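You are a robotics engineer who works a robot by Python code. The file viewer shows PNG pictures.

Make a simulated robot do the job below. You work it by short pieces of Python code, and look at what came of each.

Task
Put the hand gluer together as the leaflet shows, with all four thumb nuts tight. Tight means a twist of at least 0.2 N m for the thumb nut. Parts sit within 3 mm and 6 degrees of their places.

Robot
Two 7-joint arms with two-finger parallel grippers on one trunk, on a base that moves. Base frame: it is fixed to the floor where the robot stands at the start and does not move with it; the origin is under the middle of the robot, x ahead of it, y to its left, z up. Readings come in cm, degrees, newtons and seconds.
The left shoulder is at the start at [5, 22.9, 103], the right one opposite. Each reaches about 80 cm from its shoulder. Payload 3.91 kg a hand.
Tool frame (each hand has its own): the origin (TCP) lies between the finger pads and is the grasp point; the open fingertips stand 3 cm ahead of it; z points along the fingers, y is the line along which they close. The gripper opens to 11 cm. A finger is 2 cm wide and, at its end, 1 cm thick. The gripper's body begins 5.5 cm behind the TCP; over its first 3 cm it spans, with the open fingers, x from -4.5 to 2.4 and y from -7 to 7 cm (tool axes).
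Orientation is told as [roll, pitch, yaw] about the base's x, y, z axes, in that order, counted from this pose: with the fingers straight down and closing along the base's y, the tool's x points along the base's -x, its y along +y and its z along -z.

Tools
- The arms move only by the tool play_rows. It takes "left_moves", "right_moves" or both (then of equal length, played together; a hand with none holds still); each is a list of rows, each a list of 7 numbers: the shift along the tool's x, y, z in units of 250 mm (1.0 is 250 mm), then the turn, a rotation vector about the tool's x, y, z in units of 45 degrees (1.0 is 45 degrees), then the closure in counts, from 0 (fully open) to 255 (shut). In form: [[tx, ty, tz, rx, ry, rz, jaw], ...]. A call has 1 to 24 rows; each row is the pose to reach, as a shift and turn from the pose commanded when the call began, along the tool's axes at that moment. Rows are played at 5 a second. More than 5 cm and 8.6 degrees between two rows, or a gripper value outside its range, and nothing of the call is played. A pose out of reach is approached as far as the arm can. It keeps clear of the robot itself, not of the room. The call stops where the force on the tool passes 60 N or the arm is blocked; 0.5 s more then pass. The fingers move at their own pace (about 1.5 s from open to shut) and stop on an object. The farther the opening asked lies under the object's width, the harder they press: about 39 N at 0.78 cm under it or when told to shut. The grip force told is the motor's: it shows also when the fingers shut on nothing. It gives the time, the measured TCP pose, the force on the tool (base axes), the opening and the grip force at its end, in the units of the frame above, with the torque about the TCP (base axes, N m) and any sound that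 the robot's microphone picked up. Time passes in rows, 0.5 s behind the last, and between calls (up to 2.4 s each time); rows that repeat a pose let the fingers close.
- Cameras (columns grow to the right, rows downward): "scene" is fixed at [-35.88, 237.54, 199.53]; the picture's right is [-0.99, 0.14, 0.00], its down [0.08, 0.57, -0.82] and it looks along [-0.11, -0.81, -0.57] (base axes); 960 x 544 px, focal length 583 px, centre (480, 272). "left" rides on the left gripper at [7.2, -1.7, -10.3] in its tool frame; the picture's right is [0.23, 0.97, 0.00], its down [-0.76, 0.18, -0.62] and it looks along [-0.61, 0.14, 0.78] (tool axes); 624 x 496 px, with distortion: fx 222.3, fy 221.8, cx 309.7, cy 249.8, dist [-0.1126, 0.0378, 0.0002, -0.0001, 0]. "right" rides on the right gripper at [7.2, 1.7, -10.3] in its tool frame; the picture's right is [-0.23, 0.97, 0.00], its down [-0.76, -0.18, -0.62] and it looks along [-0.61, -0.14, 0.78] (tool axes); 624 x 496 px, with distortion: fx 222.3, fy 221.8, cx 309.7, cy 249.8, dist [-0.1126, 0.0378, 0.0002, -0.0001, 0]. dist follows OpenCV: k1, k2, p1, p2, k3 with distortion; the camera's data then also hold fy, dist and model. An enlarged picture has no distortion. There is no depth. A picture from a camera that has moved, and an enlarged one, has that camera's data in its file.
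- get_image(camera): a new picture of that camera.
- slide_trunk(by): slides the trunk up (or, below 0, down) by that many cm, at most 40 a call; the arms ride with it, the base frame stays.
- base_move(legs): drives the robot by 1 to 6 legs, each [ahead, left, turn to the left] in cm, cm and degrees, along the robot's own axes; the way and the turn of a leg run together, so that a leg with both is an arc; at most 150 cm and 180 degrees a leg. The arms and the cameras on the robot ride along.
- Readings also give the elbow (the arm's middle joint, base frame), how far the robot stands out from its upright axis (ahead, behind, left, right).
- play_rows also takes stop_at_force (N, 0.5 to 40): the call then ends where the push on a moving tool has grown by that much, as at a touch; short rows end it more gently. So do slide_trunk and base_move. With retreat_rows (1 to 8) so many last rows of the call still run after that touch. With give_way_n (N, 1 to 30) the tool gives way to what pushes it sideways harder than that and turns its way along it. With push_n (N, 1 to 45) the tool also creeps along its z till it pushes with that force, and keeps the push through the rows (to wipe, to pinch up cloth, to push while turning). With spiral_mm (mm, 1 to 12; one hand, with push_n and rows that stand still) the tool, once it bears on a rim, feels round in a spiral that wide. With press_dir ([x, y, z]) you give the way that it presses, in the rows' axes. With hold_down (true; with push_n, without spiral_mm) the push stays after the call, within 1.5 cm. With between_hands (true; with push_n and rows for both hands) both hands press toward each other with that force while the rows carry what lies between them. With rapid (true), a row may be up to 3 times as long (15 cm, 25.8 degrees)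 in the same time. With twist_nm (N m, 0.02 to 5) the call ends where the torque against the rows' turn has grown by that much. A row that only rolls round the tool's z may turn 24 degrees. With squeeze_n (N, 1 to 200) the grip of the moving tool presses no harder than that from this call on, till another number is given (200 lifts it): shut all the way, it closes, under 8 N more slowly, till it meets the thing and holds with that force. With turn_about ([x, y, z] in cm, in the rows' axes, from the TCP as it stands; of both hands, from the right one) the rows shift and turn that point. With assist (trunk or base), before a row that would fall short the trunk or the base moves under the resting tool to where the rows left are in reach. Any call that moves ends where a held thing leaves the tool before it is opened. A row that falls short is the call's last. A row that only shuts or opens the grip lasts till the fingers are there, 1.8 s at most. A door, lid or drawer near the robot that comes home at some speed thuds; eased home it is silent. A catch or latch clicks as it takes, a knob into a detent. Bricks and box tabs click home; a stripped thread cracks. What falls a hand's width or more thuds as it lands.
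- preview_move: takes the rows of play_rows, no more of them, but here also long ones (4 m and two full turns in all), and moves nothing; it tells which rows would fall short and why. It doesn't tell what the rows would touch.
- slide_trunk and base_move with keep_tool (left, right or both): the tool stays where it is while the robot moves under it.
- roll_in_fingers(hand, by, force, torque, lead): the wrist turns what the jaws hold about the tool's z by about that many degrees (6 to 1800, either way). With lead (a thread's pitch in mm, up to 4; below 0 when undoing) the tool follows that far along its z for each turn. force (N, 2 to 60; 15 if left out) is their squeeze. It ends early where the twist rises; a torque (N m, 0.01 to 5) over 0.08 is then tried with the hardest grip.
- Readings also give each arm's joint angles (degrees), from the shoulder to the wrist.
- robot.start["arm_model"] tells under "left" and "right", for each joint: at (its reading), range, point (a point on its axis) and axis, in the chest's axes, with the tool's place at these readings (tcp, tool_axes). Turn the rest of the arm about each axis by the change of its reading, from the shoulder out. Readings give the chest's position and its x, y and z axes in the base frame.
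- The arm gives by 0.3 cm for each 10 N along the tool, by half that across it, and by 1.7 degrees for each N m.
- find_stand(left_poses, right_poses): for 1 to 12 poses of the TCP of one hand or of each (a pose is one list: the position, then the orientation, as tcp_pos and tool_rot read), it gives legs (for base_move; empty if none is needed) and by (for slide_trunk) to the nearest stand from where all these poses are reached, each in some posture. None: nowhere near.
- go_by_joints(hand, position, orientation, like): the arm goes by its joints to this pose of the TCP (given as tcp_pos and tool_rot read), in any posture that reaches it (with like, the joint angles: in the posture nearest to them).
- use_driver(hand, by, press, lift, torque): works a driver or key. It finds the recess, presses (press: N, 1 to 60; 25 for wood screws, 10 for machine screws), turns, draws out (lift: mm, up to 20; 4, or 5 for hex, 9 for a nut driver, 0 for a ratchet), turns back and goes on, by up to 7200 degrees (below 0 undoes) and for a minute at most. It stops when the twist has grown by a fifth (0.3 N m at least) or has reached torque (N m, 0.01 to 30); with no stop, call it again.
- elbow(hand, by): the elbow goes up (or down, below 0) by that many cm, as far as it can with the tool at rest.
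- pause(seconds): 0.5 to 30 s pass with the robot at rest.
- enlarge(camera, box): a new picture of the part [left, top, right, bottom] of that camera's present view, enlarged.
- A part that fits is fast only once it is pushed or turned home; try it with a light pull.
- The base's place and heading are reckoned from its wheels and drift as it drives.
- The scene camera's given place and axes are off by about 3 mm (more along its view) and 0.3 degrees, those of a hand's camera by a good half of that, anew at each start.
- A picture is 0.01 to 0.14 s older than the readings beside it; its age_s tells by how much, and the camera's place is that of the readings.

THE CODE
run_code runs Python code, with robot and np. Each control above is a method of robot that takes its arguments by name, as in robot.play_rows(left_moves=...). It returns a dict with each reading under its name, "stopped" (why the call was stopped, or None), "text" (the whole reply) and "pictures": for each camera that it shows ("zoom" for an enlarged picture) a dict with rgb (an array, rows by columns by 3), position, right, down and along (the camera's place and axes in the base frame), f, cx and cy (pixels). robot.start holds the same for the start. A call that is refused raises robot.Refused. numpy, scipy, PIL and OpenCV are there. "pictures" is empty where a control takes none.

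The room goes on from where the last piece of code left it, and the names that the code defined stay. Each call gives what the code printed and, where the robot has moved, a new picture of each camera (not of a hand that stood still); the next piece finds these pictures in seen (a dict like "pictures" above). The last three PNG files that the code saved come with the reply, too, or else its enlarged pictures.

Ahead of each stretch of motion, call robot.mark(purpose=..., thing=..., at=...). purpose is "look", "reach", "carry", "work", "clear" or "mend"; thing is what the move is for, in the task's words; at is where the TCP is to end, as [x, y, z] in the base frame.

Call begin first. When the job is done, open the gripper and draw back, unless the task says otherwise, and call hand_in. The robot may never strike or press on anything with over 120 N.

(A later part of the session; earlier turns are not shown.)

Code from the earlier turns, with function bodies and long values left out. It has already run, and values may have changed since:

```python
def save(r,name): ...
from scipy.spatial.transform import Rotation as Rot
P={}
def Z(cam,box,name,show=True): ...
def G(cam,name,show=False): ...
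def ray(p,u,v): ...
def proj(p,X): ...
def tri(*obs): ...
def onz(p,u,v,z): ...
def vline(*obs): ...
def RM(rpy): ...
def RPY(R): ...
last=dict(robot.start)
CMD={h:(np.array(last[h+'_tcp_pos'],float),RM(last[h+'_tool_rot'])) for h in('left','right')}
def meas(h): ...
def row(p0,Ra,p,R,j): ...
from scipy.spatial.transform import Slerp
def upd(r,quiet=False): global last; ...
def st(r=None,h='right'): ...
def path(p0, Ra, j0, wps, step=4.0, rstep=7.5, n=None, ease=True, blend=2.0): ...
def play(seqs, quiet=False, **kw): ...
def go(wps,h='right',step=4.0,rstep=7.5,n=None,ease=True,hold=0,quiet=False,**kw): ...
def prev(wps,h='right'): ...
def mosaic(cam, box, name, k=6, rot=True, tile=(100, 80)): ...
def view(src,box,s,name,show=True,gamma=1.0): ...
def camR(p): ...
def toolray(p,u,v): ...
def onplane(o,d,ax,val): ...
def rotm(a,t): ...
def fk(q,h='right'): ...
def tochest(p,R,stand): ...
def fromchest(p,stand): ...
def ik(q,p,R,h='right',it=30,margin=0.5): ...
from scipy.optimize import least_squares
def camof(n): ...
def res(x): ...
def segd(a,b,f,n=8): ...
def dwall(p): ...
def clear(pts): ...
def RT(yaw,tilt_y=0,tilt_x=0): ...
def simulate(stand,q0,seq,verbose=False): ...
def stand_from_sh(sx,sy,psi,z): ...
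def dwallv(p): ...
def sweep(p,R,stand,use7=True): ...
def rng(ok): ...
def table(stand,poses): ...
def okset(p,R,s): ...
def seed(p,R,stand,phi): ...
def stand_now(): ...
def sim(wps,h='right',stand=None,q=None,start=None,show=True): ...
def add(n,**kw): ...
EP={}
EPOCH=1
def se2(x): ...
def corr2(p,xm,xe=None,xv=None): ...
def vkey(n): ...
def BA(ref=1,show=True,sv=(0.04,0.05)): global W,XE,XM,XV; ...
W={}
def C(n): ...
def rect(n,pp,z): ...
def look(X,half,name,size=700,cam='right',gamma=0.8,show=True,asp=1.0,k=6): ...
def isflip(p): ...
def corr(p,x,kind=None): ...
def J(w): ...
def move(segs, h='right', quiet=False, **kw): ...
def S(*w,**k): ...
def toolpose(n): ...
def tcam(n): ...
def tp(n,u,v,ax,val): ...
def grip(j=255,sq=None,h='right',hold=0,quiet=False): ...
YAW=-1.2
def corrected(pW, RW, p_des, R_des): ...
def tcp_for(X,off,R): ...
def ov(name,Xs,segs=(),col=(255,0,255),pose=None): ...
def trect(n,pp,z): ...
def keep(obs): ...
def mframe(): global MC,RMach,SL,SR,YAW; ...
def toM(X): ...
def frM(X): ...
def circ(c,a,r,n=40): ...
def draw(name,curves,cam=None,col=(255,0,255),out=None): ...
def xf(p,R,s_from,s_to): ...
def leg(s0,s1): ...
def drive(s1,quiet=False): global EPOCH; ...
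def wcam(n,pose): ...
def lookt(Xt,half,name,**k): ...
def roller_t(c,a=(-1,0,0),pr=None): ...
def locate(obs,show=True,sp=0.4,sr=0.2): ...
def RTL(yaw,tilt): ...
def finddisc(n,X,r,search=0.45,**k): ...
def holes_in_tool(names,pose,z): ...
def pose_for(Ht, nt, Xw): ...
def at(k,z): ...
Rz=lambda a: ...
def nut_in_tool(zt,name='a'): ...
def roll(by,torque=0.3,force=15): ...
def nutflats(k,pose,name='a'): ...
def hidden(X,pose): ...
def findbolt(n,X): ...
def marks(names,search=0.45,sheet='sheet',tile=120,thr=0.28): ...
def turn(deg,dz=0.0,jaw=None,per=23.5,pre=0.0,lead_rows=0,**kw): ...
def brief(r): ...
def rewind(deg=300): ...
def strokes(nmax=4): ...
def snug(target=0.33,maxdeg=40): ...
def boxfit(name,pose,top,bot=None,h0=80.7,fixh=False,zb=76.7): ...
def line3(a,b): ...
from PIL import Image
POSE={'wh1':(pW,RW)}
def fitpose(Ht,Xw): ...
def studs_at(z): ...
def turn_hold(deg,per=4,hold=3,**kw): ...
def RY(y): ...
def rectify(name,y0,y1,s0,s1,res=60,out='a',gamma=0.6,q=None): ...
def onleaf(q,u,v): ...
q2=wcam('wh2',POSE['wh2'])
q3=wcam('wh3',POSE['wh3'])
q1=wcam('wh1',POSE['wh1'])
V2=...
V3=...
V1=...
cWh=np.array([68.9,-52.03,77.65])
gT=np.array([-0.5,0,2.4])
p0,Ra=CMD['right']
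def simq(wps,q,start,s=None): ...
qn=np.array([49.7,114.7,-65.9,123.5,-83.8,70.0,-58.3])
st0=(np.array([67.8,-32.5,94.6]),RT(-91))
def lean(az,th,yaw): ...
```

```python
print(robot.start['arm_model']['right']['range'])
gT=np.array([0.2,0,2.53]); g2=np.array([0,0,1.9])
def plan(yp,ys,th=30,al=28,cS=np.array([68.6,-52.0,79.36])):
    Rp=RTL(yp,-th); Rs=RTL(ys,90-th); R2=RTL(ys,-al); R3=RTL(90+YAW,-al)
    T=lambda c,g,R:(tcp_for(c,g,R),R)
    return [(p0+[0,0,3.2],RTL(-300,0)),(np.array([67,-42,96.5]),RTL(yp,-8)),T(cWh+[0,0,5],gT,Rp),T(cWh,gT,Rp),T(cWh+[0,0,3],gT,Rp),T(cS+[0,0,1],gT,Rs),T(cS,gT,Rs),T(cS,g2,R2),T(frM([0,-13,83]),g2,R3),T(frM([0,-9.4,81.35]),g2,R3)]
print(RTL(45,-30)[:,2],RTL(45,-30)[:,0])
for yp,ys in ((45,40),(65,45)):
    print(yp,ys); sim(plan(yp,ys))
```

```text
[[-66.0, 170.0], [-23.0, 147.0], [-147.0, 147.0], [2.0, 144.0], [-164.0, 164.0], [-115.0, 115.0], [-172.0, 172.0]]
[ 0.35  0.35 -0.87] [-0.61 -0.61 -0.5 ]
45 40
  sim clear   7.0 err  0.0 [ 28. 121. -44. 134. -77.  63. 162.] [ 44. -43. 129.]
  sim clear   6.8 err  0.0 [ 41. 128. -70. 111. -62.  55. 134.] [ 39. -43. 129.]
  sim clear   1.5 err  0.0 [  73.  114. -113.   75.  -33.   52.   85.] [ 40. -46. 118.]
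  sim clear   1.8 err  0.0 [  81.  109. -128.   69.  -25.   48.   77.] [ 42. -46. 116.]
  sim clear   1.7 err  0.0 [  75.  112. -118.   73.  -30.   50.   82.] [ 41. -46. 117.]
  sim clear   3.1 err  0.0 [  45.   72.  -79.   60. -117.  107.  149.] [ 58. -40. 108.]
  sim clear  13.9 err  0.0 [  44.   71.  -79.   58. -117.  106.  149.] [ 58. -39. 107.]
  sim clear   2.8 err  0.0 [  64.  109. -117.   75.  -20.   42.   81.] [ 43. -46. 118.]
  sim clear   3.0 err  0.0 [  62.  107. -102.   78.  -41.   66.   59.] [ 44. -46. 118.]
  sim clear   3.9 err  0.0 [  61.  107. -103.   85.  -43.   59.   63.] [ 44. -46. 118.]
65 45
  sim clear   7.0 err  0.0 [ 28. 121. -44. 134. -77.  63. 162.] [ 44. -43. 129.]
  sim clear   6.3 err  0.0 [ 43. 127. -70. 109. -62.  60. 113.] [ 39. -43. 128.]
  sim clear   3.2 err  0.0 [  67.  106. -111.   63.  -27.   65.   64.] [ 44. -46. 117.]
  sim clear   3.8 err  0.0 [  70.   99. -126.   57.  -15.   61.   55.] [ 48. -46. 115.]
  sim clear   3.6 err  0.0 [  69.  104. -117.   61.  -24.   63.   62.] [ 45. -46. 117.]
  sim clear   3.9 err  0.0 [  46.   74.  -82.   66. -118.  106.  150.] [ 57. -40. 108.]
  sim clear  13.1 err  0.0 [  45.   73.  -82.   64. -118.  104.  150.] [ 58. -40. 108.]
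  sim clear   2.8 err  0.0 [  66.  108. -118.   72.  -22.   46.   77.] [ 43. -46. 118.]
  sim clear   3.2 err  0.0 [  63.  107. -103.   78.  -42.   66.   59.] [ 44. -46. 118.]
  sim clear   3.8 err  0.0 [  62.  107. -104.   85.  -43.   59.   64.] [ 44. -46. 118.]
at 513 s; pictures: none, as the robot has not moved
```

```python
p0,Ra=CMD['right']
robot.mark(purpose="clear",thing="thumb nut on the left bridge stud",at=list(p0+[0,0,3.2]))
r=move([S((p0,Ra,J(3.6)),n=1,hold=1)],quiet=True); brief(r)
Rp=RTL(65,-30); tgp=tcp_for(cWh,gT,Rp)+[-0.2,-0.1,0]
robot.mark(purpose="reach",thing="hand wheel",at=list(tgp))
wps=[(p0+[0,0,3.0],RTL(58,0)),(p0+[0.8,-5,3.6],RTL(62,-2),J(4.5)),(np.array([67.8,-43,96.5]),RTL(65,-10),J(7.2)),(tgp+[0,0,8],RTL(65,-24)),(tgp+[0,0,3.6],Rp)]
sim([w[:2] for w in wps])
r=move([S(*wps,step=3.4)])
obs=marks(['wheel','boltNR','boltFR','boltNL','pinFR']); print([o[1] for o in obs])
if obs: pW,RW=locate(obs)
```

```text
t 514.1 z 93.91 yaw 56.0 q7 168.8 F [-0.4, -0.2, 1.0] M [-0.01, 0.0, -0.03] w 3.62 g 0.1 
  sim clear   7.0 err  0.0 [ 28. 121. -44. 134. -77.  63. 164.] [ 44. -43. 129.]
  sim clear   7.1 err  0.0 [ 33. 126. -54. 127. -72.  60. 145.] [ 41. -43. 130.]
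  sim clear   6.0 err  0.0 [ 44. 125. -71. 105. -59.  61. 110.] [ 39. -44. 128.]
  sim clear   3.2 err  0.0 [ 60. 111. -99.  71. -38.  64.  74.] [ 43. -46. 120.]
  sim clear   3.2 err  0.0 [  67.  105. -114.   62.  -24.   64.   62.] [ 45. -46. 117.]
t 517.2 stop None | right [68.3, -53.07, 83.54] [0.3, -30.0, 65.4] F [-0.6, 0.3, -0.6] M [0.0, -0.01, 0.01] w 7.19 g 0.1 
   q [63.5, 103.8, -112.7, 61.2, -22.7, 64.2, 60.6] elb [45.96, -46.03, 117.23] chest [28.13, 4.64, 115.34] {}
['wheel']
located [ 68.45 -53.19  83.67] [  0.55 -29.89  65.24] cam [ 68.33 -53.26  83.65] cmd [ 68.24 -53.12  83.54] [  0. -30.  65.] res [0.] dropped []
at 517 s; pictures: scene, right, sheet.png
```

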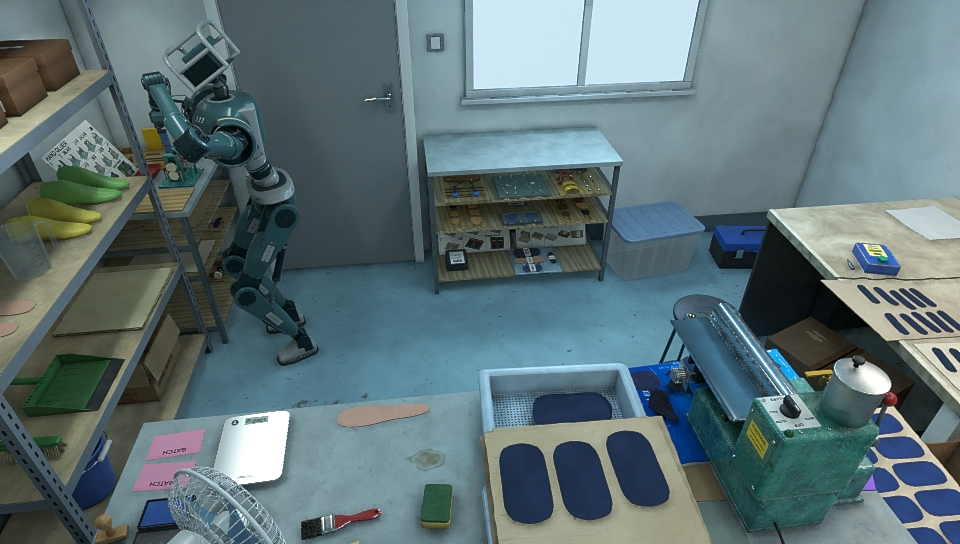

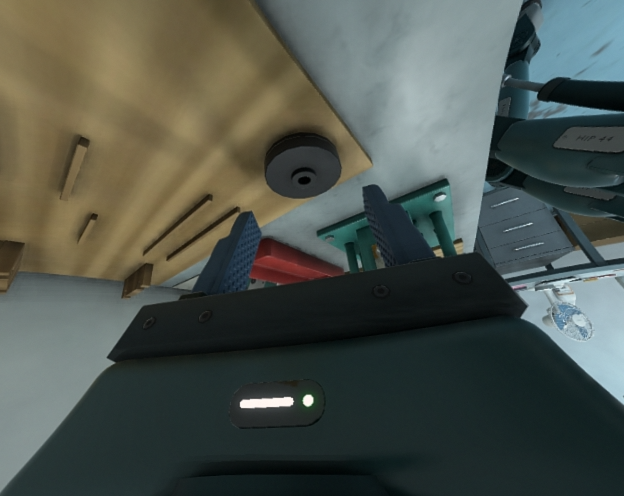

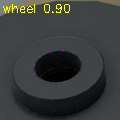

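```python
def poly(c,ax,r,e1,n=18,a0=0):
    ax=np.array(ax,float); e1=np.array(e1,float); e2=np.cross(ax,e1); t=np.radians(a0+360/n*np.arange(n+1))
    return np.array(c)+r*(np.outer(np.cos(t),e1)+np.outer(np.sin(t),e2))
look(cWh,3.6,'a',size=720,gamma=0.55); q=wcam('a',(pW,RW))
P['a']=dict(P['a'],rgb=(255*(P['a']['rgb']/255.)**0.55).astype(np.uint8))
draw('a',[poly([68.9,-52.03,z],[0,0,1],2.7,[1,0,0],a0=15) for z in (78.25,77.05)]+[circ([68.9,-52.03,78.67],[0,0,1],0.92)],q)
for k in ('boltNR','boltFR'):
    look(W[k],1.5,'b_'+k,size=300,show=False,gamma=0.7); draw('b_'+k,[circ(W[k],[0,0,1],0.6)],wcam('b_'+k,(pW,RW)),out='b')
    im=np.array(Image.open('b.png'))[:295,:295]; ims=[im] if k=='boltNR' else ims+[im]
Image.fromarray(np.hstack(ims)).save('b.png')
g=G('right','_g'); EP['_g']=EPOCH; qg=wcam('_g',(pW,RW)); print('board corner',onz(qg,372,165,76.7),onz(qg,251,0,76.7),onz(qg,180,275,76.7))
```

```text
board corner [ 65.02 -47.76  76.7 ] [ 65.17 -60.06  76.7 ] [ 99.25 -46.36  76.7 ]
at 517 s; pictures: a.png, b.png
```

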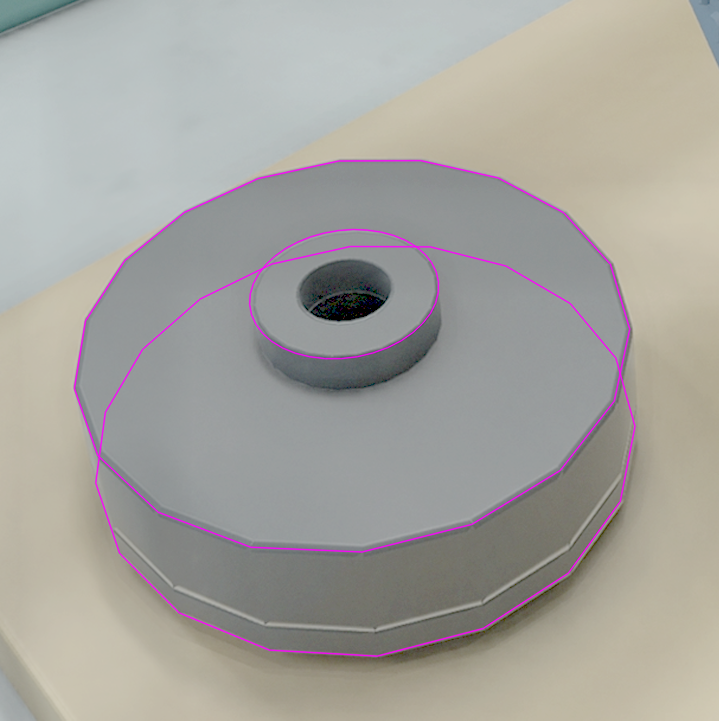

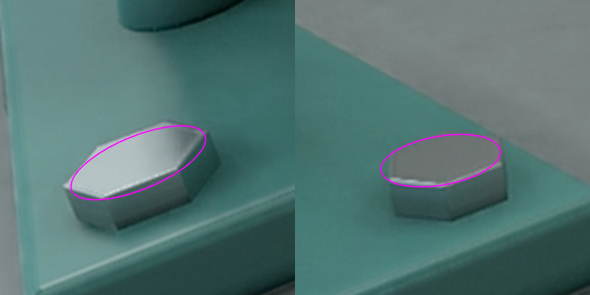

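```python
pd=tcp_for(cWh+[0,0,0.08],gT,Rp); pc,Rc=corrected(pW,RW,pd,Rp); print(pd,pc)
r=move([S((pc+[0,0,1.0],Rc),n=2,ease=False),S((pc,),n=3)],stop_at_force=4)
obs=marks(['wheel']); pG,RG=locate(obs,sp=0.2); print('wheel centre in tool',RG.T@(cWh-pG))
lookt([0.2,0,2.5],4.2,'a',size=700,gamma=0.6)
```

```text
[ 68.44 -53.02  80.02] [ 68.22 -52.95  79.89]
t 519.2 stop None | right [68.32, -52.96, 80.18] [-0.2, -30.1, 65.1] F [0.0, -0.6, 3.8] M [0.05, 0.09, -0.02] w 7.19 g 0.1 
   q [64.2, 98.7, -122.2, 57.5, -12.6, 60.9, 54.0] elb [47.57, -45.4, 115.92] chest [28.13, 4.66, 115.34] {}
located [ 68.4  -53.06  80.09] [ -0.05 -30.03  65.05] cam [ 68.41 -53.07  80.09] cmd [ 68.22 -52.95  79.89] [ -0.55 -30.11  64.76] res [0.] dropped []
wheel centre in tool [ 0.23 -0.02  2.69]
at 519 s; pictures: scene, right, sheet.png, a.png
```

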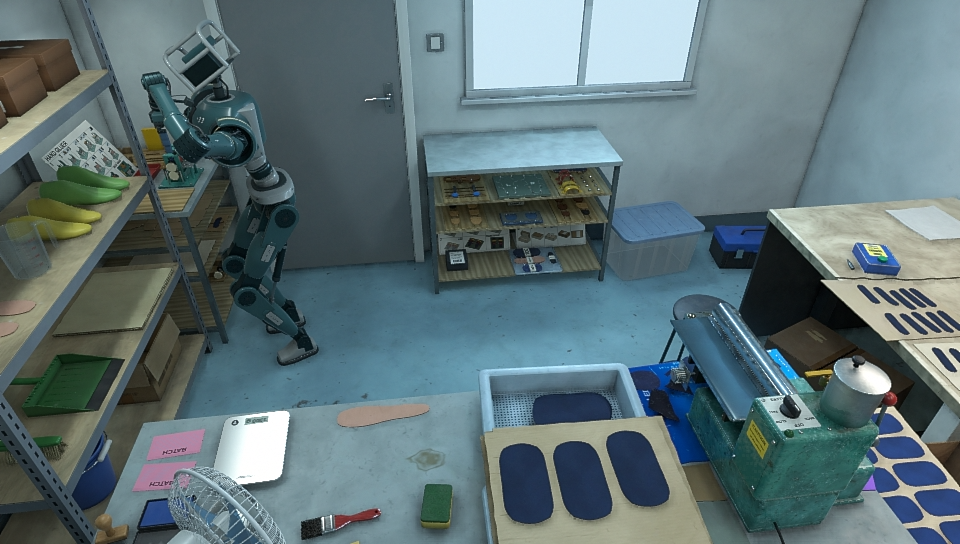

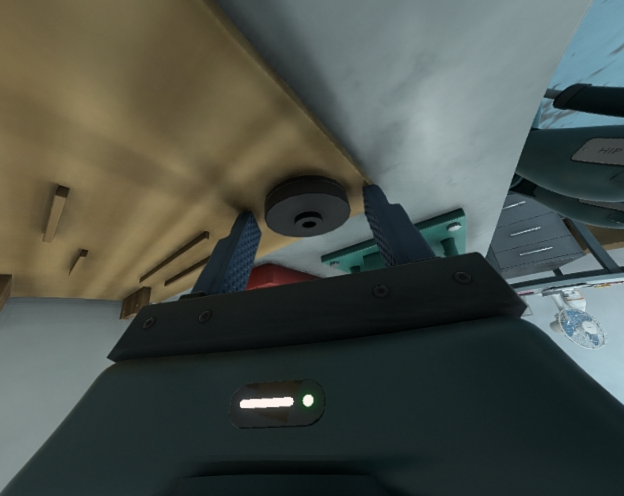

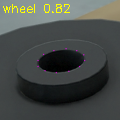

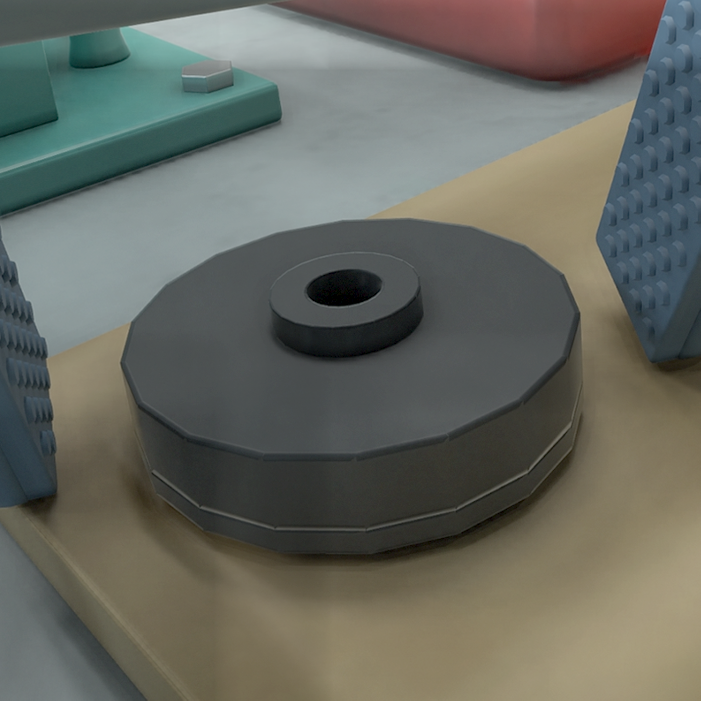

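```python
p0,Ra=CMD['right']
r=move([S((p0+[0,0,0.2],Ra,J(6.2)),n=1)],quiet=True); brief(r)
r=grip(255,200,hold=0)
obs=marks(['wheel']); pG,RG=locate(obs,sp=0.2); gW_=RG.T@(cWh-pG); aW_=RG.T@np.array([0,0,1.]); print('wheel centre in tool',gW_,aW_)
lookt([0.2,0,2.5],4.2,'a',size=700,gamma=0.6); P['a']=dict(P['a'],rgb=(255*(P['a']['rgb']/255.)**0.55).astype(np.uint8))
draw('a',[poly([68.9,-52.03,z],[0,0,1],2.7,[1,0,0],a0=15) for z in (78.25,77.05)]+[circ([68.9,-52.03,78.67],[0,0,1],0.92)],wcam('a',(pG,RG)))
```

```text
t 520.0 z 80.06 yaw 65.5 q7 53.8 F [-0.7, 0.4, -0.1] M [0.02, 0.0, -0.03] w 6.2 g 0.1 
t 521.1 stop None | right [68.18, -52.92, 80.07] [-0.7, -30.3, 65.5] F [0.2, -0.3, -0.7] M [-0.03, -0.01, 0.0] w 5.25 g 39.4 
   q [64.2, 99.3, -121.9, 58.2, -12.8, 60.5, 53.8] elb [47.44, -45.56, 116.08] chest [28.14, 4.63, 115.33] {}
located [ 68.39 -53.06  80.18] [ -0.65 -30.14  65.32] cam [ 68.26 -53.06  80.11] cmd [ 68.22 -52.95  80.09] [ -0.55 -30.11  64.76] res [0.1] dropped []
wheel centre in tool [ 0.28 -0.01  2.76] [-0.5  -0.01 -0.86]
at 521 s; pictures: scene, right, sheet.png, a.png
```

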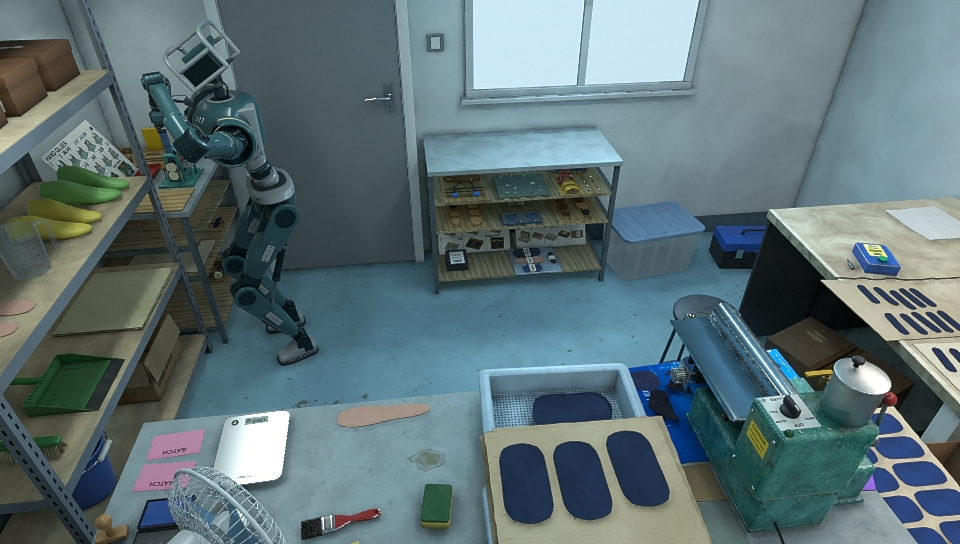

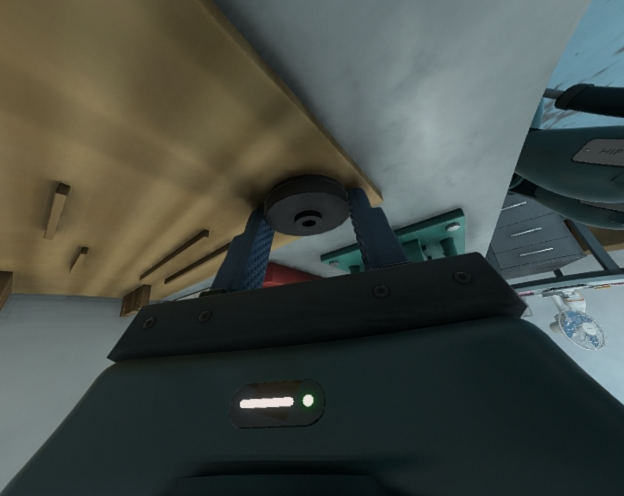

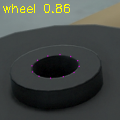

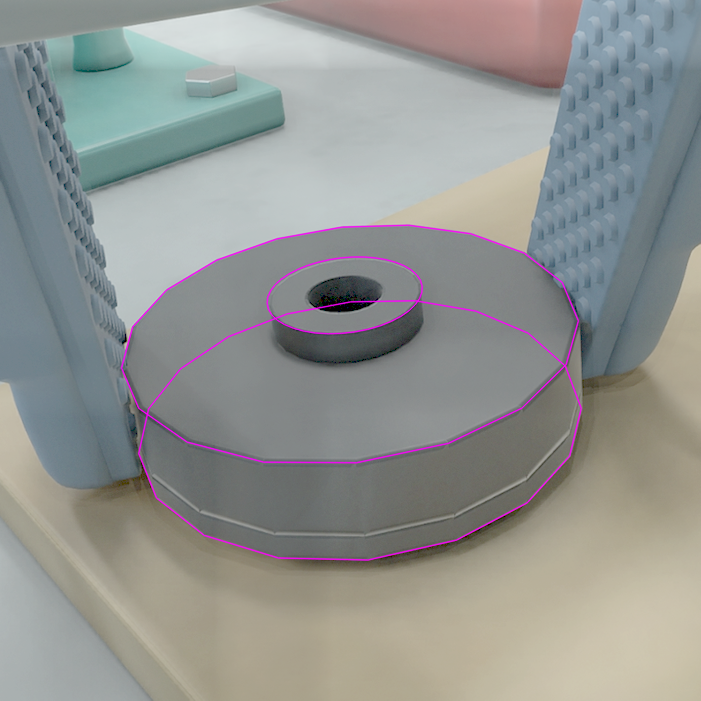

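```python
def frame(ax,dn): ax=np.array(ax,float); dn=np.array(dn,float); return np.stack([ax,dn,np.cross(ax,dn)],1)
azv=lambda a: np.array([np.cos(np.radians(a)),np.sin(np.radians(a)),0])
F0=frame([0,0,1],azv(65)); F1=frame(azv(44),[0,0,-1]); Rs=F1@F0.T@RG; print(RPY(Rs))
cS=np.array([68.9,-52.3,80.3])
pcs,Rcs=corrected(pG,RG,tcp_for(cS,gW_,Rs),Rs)
p0,Ra=CMD['right']; c0=p0+Ra@gW_; c1=pcs+Rcs@gW_
sl=Slerp([0,1],Rot.from_matrix([Ra,Rcs]))
wps=[(p0+[0,0,1.5],Ra)]
for t,zz in ((0.2,3.2),(0.45,4.0),(0.7,3.9),(0.9,3.3)):
    R=sl(t).as_matrix(); c=c0*(1-t)+c1*t; c[2]=c0[2]+zz; wps.append((c-R@gW_,R))
wps.append((pcs,Rcs))
sim(wps)
robot.mark(purpose="carry",thing="hand wheel, stood on its rim for a new grip",at=list(pcs-[0,0,0.8]))
r=move([S(*wps,step=2.0,rstep=7.0)])
lookt(gW_,4.2,'a',size=700,gamma=0.6); P['a']=dict(P['a'],rgb=(255*(P['a']['rgb']/255.)**0.55).astype(np.uint8))
toT=lambda X:(RG.T@(X-pG).T).T
draw('a',[toT(poly([68.9,-52.03,z],[0,0,1],2.7,[1,0,0],a0=15)) for z in (78.25,77.05)]+[toT(circ([68.9,-52.03,78.67],[0,0,1],0.92))],tcam('a'))
```

```text
[-0.02 59.86 44.55]
  sim clear   4.0 err  0.0 [  64.  102. -117.   61.  -18.   61.   57.] [ 46. -46. 117.]
  sim clear   4.0 err  0.0 [ 51. 107. -95.  76. -49.  54.  89.] [ 45. -46. 120.]
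  sim clear   4.3 err  0.0 [ 39. 104. -78.  83. -80.  63. 123.] [ 48. -45. 120.]
  sim clear   5.0 err  0.0 [  36.   93.  -69.   81. -102.   85.  142.] [ 52. -44. 115.]
  sim clear   7.5 err  0.0 [  37.   80.  -69.   72. -116.  102.  148.] [ 55. -42. 110.]
  sim clear  11.2 err  0.0 [  38.   73.  -70.   64. -122.  108.  149.] [ 57. -40. 107.]
t 524.6 stop None | right [70.61, -50.24, 81.43] [-0.8, 60.2, 44.1] F [0.4, 0.1, -2.1] M [0.01, 0.02, 0.01] w 5.24 g 39.2 
   q [42.6, 72.9, -76.3, 63.8, -120.6, 106.9, 149.1] elb [57.56, -40.21, 107.74] chest [28.13, 4.58, 115.47] {}
at 525 s; pictures: scene, right, a.png
```

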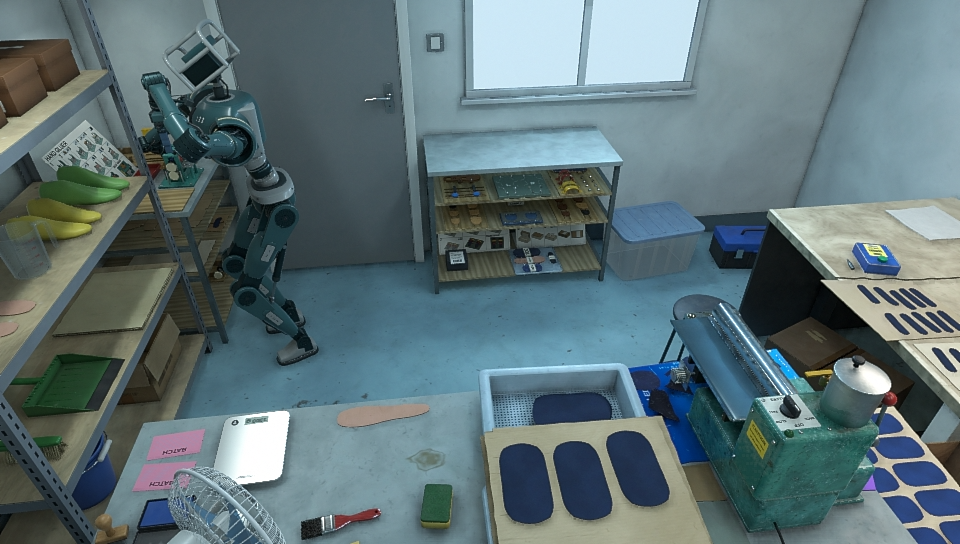

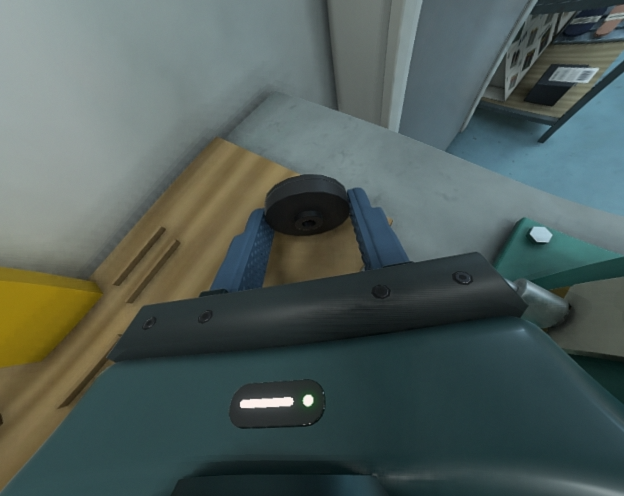

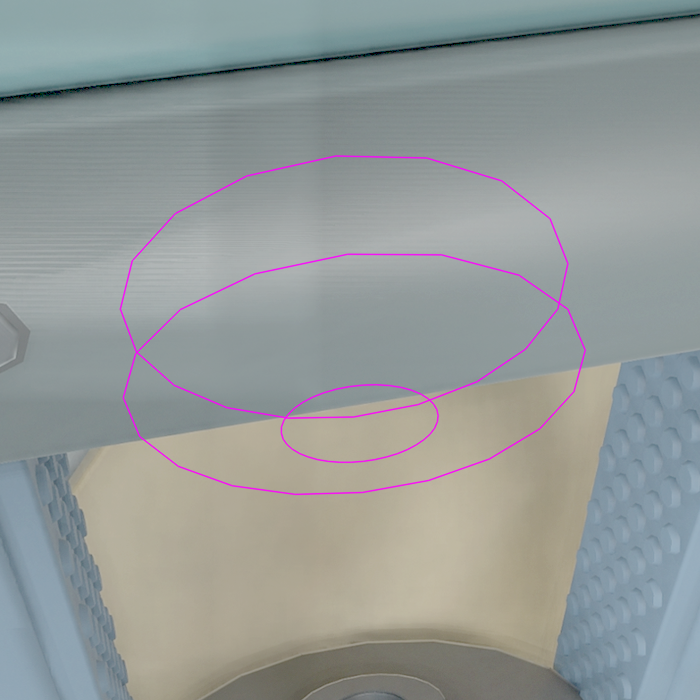

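```python
KNOWN=[]
_G0=G
def G(cam,name,*a,**k):
    g=_G0(cam,name,*a,**k)
    if cam=='right': KNOWN.append((np.array(g['position'],float),np.array(g['along'],float),np.array(g['right'],float)))
    return g
def isflip(p):
    if p['position'][1]>200: return False
    for pos,al,rt in KNOWN[::-1]:
        if np.linalg.norm(pos-p['position'])<0.4 and al@np.array(p['along'])>0.999: return bool(rt@np.array(p['right'])<0)
    return p['down'][2]<0
def bright(n,g=0.55): P[n]=dict(P[n],rgb=(255*(P[n]['rgb']/255.)**g).astype(np.uint8))
lookt(gW_,4.2,'a',size=700,gamma=0.6); bright('a')
draw('a',[toT(poly([68.9,-52.03,z],[0,0,1],2.7,[1,0,0],a0=15)) for z in (78.25,77.05)]+[toT(circ([68.9,-52.03,78.67],[0,0,1],0.92))],tcam('a'))
obs=marks(['boltNR']); 
if obs: pW,RW=locate(obs,sp=0.2); print(pW+RW@gW_,RW@aW_)
```

```text
located [ 70.74 -50.2   81.39] [-0.89 60.25 43.87] cam [ 70.56 -50.45  81.42] cmd [ 70.53 -50.41  81.37] [-1.03 59.89 43.58] res [0.1] dropped []
[ 68.95 -51.99  80.26] [ 0.72  0.7  -0.01]
at 525 s; pictures: a.png, sheet.png
```

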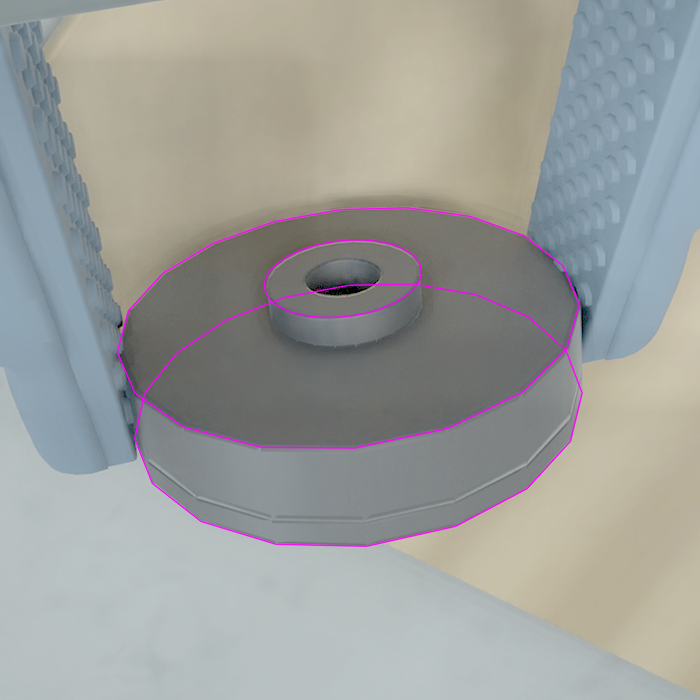

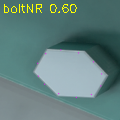

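```python
p0,Ra=CMD['right']
r=move([S((p0+[0,0,-1.15],Ra),step=0.2,ease=False)],stop_at_force=2.5)
obs=marks(['boltNR']); pW,RW=locate(obs,sp=0.2); print(pW+RW@gW_,RW@aW_)
```

```text
t 526.4 stop stopped in row 6 (right hand): the force on the tool changed by as much as was asked; the commanded pose now lies on the row's line, as far along as the tool got | right [70.63, -50.4, 80.58] [-0.7, 60.2, 44.1] F [-0.4, 0.7, 1.0] M [0.0, -0.01, -0.01] w 5.24 g 39.1 
   q [42.1, 71.7, -76.5, 62.1, -120.6, 105.9, 149.1] elb [57.75, -39.8, 107.02] chest [28.13, 4.59, 115.47] {}
located [ 70.85 -50.2   80.63] [-0.81 60.22 43.91] cam [ 70.62 -50.31  80.68] cmd [ 70.63 -50.4   80.58] [-0.7 60.2 44.1] res [0.1] dropped []
[ 69.06 -51.99  79.5 ] [ 0.72  0.7  -0.01]
at 526 s; pictures: scene, right, sheet.png
```

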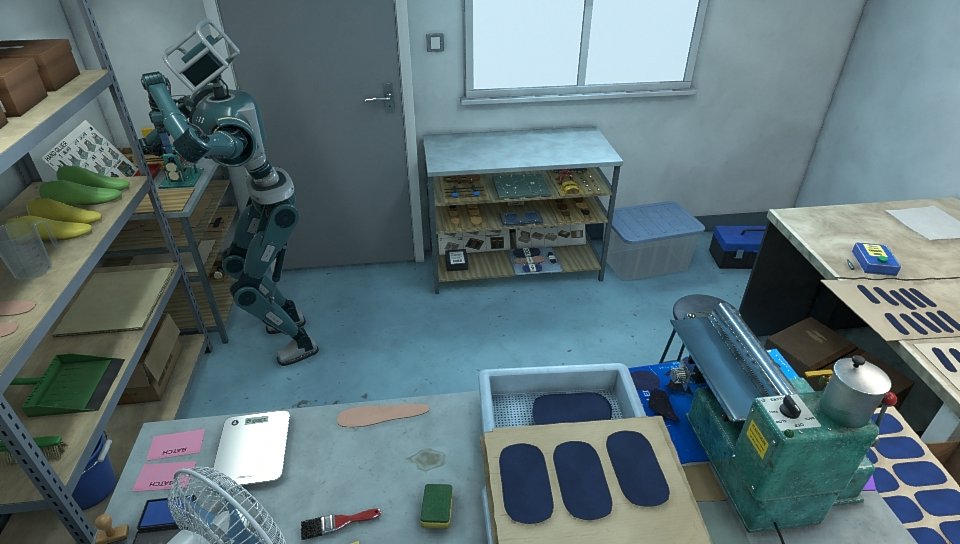

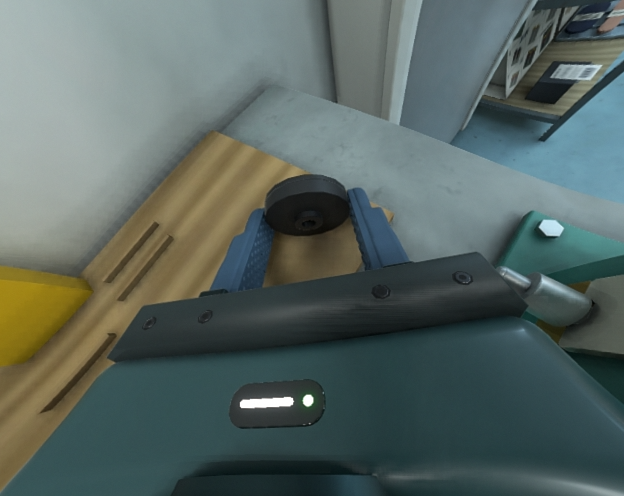

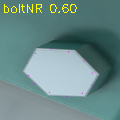

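```python
robot.mark(purpose="reach",thing="hand wheel, new grip from its outer side",at=[68.5,-52.6,81.2])
r=grip(J(6.5),hold=0)
lookt(gW_,4.2,'a',size=700,gamma=0.6); bright('a')
draw('a',[toT(poly([68.9,-52.03,z],[0,0,1],2.7,[1,0,0],a0=15)) for z in (78.25,77.05)]+[toT(circ([68.9,-52.03,78.67],[0,0,1],0.92))],tcam('a'))
```

```text
t 526.9 stop None | right [70.63, -50.4, 80.58] [-0.7, 60.2, 44.1] F [0.7, -0.5, 0.8] M [0.0, -0.01, -0.01] w 6.52 g 0.1 
   q [42.1, 71.7, -76.5, 62.2, -120.6, 105.9, 149.1] elb [57.75, -39.8, 107.02] chest [28.14, 4.58, 115.47] {}
at 527 s; pictures: scene, right, a.png
```

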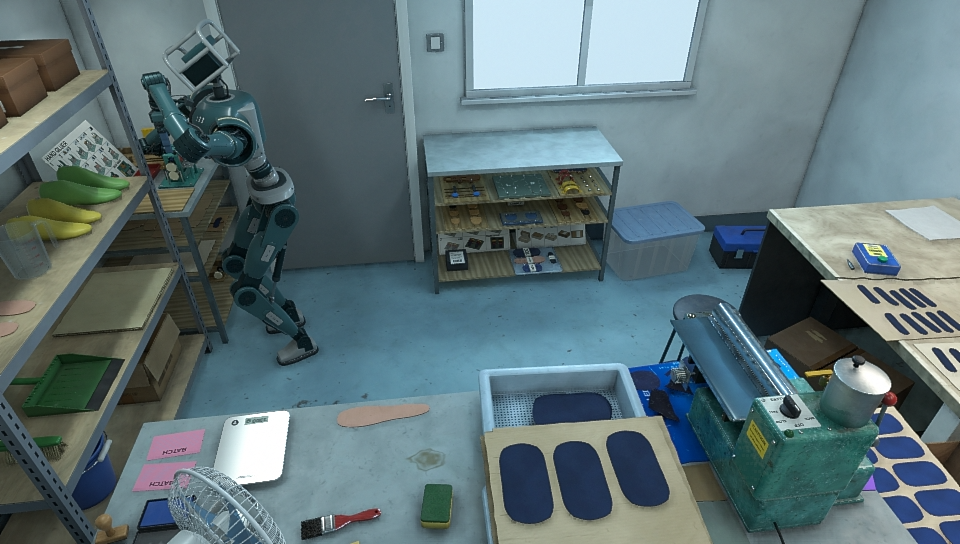

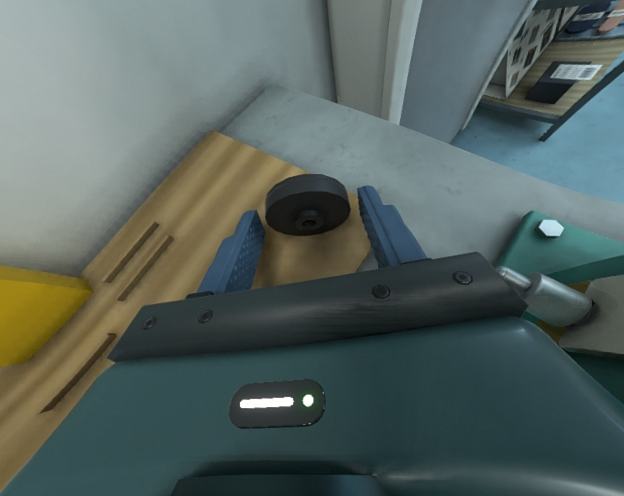

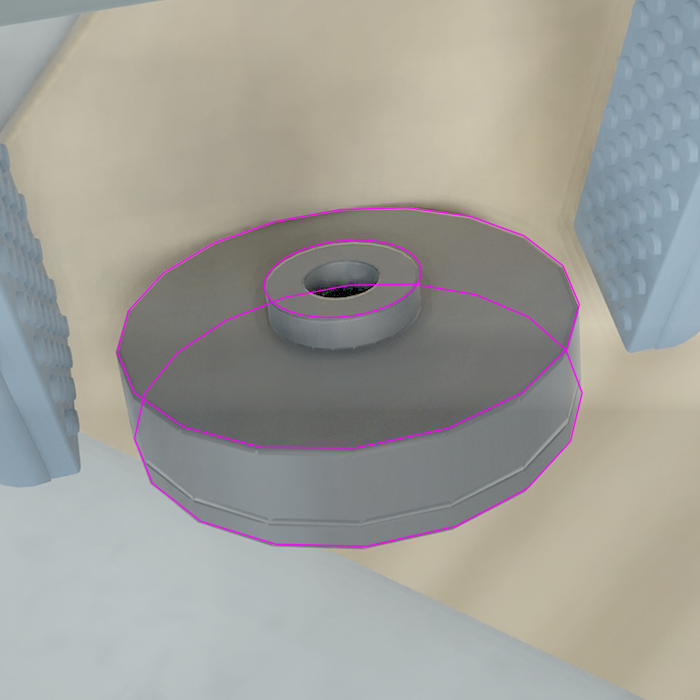

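```python
cSt=pW+RW@gW_; aSt=RW@aW_; ySt=np.degrees(np.arctan2(aSt[1],aSt[0])); print(cSt,ySt)
R2=RTL(ySt,-28); pc2,Rc2=corrected(pW,RW,tcp_for(cSt,g2,R2),R2)
p0,Ra=CMD['right']; c0=p0+Ra@gW_; c1=pc2+Rc2@g2; sl=Slerp([0,1],Rot.from_matrix([Ra,Rc2]))
wps=[]
for t in (0.25,0.5,0.75,1):
    R=sl(t).as_matrix(); wps.append((c0*(1-t)+c1*t+[0,0,0.3*(t<1)]-R@(gW_*(1-t)+g2*t),R,J(6.9)))
sim([w[:2] for w in wps])
r=move([S(*wps,rstep=7.5)])
obs=marks(['boltNR','boltFR']); print(len(obs))
pW2,RW2=toolpose('_g'); print(pW2,RPY(RW2))
lookt(g2,4.2,'a',size=700,gamma=0.6); bright('a')
def wheel_curves(c,ax,ey):
    ax=np.array(ax,float); return [poly(c+ax*d,ax,2.7,ey) for d in (0.6,-0.6)]
gE=RW2.T@(cSt-pW2); aE=RW2.T@aSt; print(gE,aE)
draw('a',wheel_curves(gE,aE,[0,1,0]),tcam('a'))
```

```text
[ 69.06 -51.99  79.5 ] 44.044319451244725
  sim clear   7.8 err  0.0 [  38.   87.  -72.   77. -106.   88.  150.] [ 53. -44. 113.]
  sim clear   5.2 err  0.0 [ 36. 100. -77.  82. -87.  63. 141.] [ 49. -45. 118.]
  sim clear   4.4 err  0.0 [ 42. 107. -91.  81. -56.  44. 114.] [ 46. -45. 121.]
  sim clear   3.0 err  0.0 [  64.  108. -116.   72.  -19.   45.   77.] [ 44. -46. 118.]
t 529.9 stop None | right [68.13, -52.78, 81.0] [-0.2, -28.5, 44.3] F [0.4, 0.6, -0.5] M [0.02, 0.0, 0.05] w 6.84 g 0.0 
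   q [65.5, 107.9, -117.8, 71.9, -19.7, 45.4, 76.2] elb [43.36, -46.11, 118.12] chest [28.14, 4.59, 115.49] {}
0
[ 68.08 -52.95  81.08] [ -0.23 -28.29  44.22]
[-0.46  0.02  2.05] [-0.88 -0.    0.48]
at 530 s; pictures: scene, right, a.png
```

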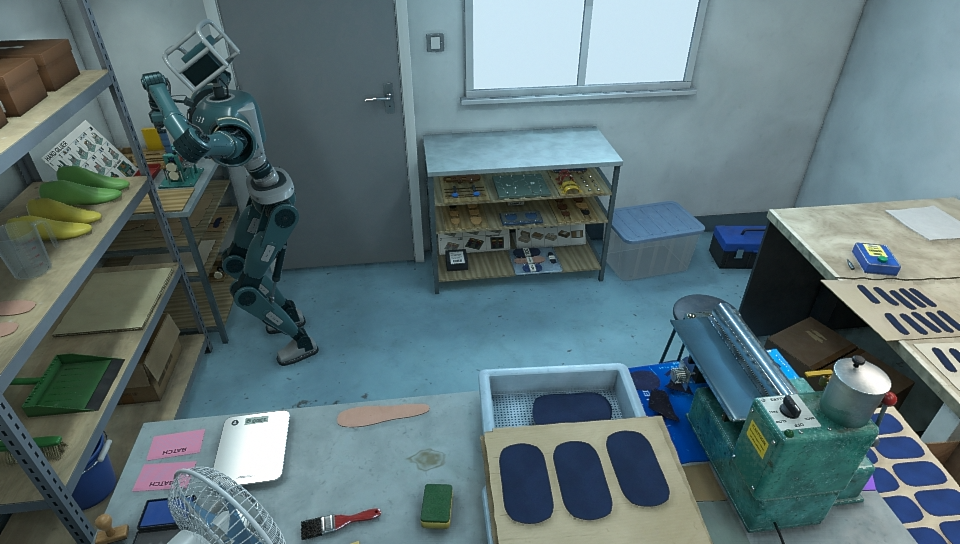

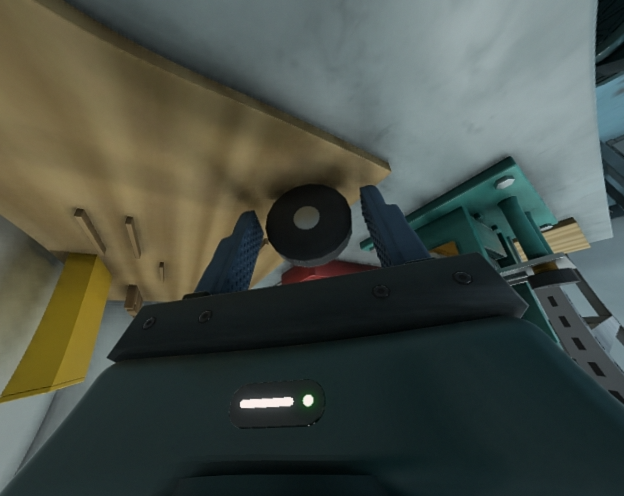

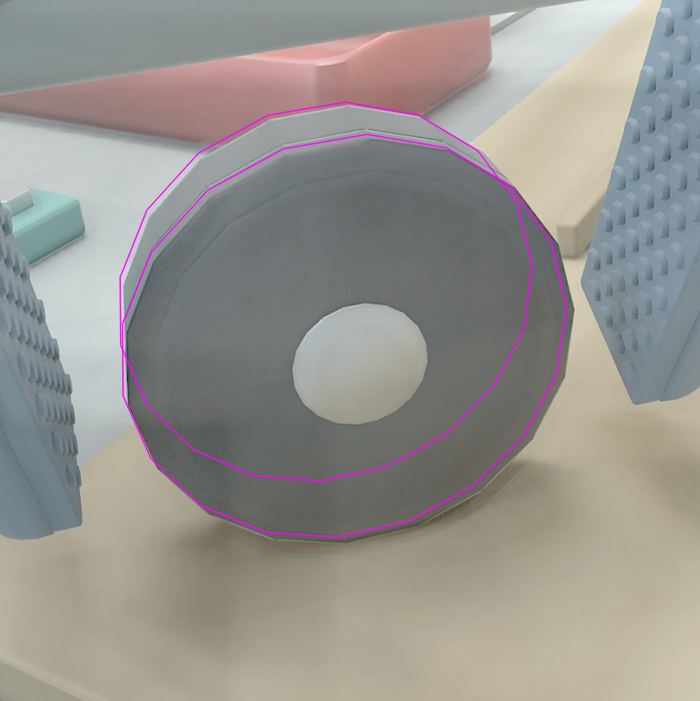

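```python
r=grip(255,200)
lookt(g2,3.6,'a',size=860,gamma=0.5); pW2,RW2=toolpose('_g'); print(pW2,RPY(RW2))
look([89.3,-67,82.5],7,'gd4',size=600); POSE['gd4']=(pW2+[0.15,0.15,0],RW2)
```

```text
t 531.0 stop None | right [68.23, -52.74, 81.13] [-0.1, -28.4, 44.3] F [-0.3, 0.1, 0.6] M [0.0, 0.01, -0.02] w 5.24 g 38.8 
   q [65.5, 107.7, -117.7, 71.8, -19.6, 45.5, 76.2] elb [43.36, -46.11, 118.12] chest [28.14, 4.58, 115.49] {}
[ 68.25 -52.94  81.11] [ -0.12 -28.29  44.19]
at 531 s; pictures: scene, right, a.png, gd4.png
```

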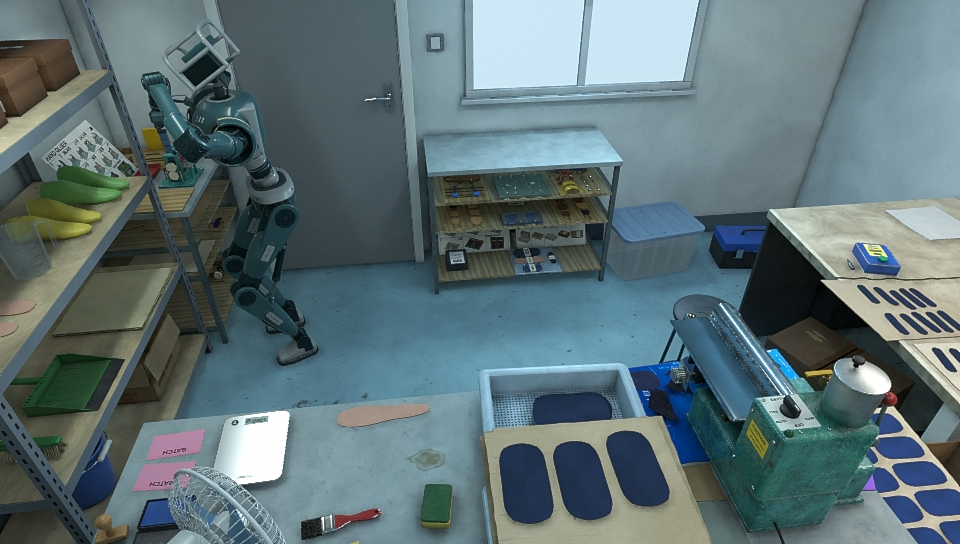

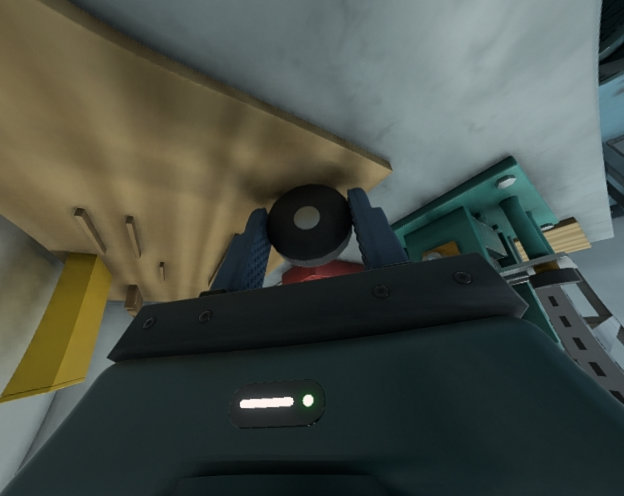

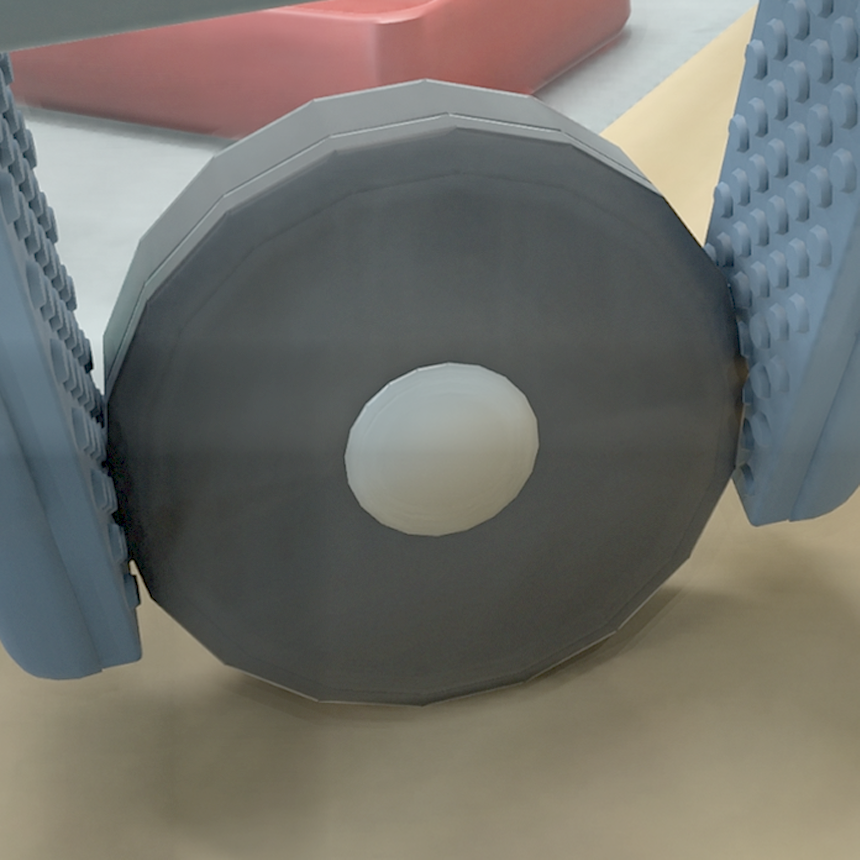

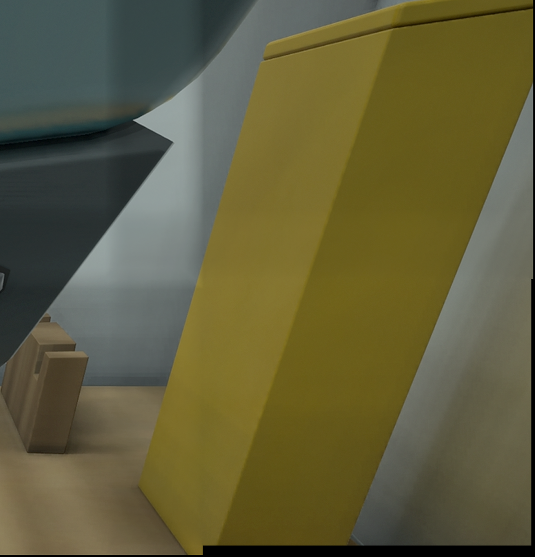

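```python
VV=[(0.6,[(213,157),(314,99),(425,79),(530,97)]),(-0.3,[(224,195),(329,135),(446,113),(560,131)]),(-0.6,[(228,212),(333,150),(453,127),(570,144),(150,597),(225,664),(320,701),(424,706),(526,683),(615,631),(690,558)])]
qa=tcam('a'); a0=RW2.T@azv(44.2); a0/=np.linalg.norm(a0); print(a0)
def wm(x):
    ax=Rot.from_rotvec(np.radians([x[3]*0.47,x[4],x[3]*0.88])).apply(a0); e=np.array([0,1.,0]); e-=ax*(e@ax); e/=np.linalg.norm(e); return x[:3],ax,e
def res(x):
    c,ax,e=wm(x); o=[]
    for d,Vs in VV:
        uv=proj(qa,poly(c+ax*d,ax,2.70,e,a0=x[5])).T
        for v in Vs: k=np.argmin(np.linalg.norm(uv-v,axis=1)); o+=list((uv[k]-v)/2)
    return np.r_[o,x[3]/0.5,x[4]/0.4]
s=least_squares(res,[-0.35,0,2.05,0,0,0],loss='soft_l1'); print(s.x,np.abs(s.fun).max()); gE,aE,eE=wm(s.x); print(gE,aE, pW2+RW2@gE)
bright('a',0.5); draw('a',[poly(gE+aE*d,aE,2.7,eE,a0=s.x[5]) for d in (0.6,-0.3,-0.6)]+[circ(gE-aE*0.75,aE,0.78)],qa)
# shaft pin from earlier picture
qs=wcam('sh1',POSE['sh1']); print('pin tip',toM(onz(qs,447,447,81.35)),'collar end',toM(onz(qs,310,310,81.35)))
```

```text
[-0.88  0.    0.47]
[-0.33 -0.02  2.    0.36  0.38 -1.03] 1.1011553647688288
[-0.33 -0.02  2.  ] [-0.88 -0.01  0.48] [ 69.16 -52.09  79.51]
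pin tip [ 0.12 -9.65 81.35] collar end [ 0.11 -8.46 81.35]
at 531 s; pictures: a.png
```

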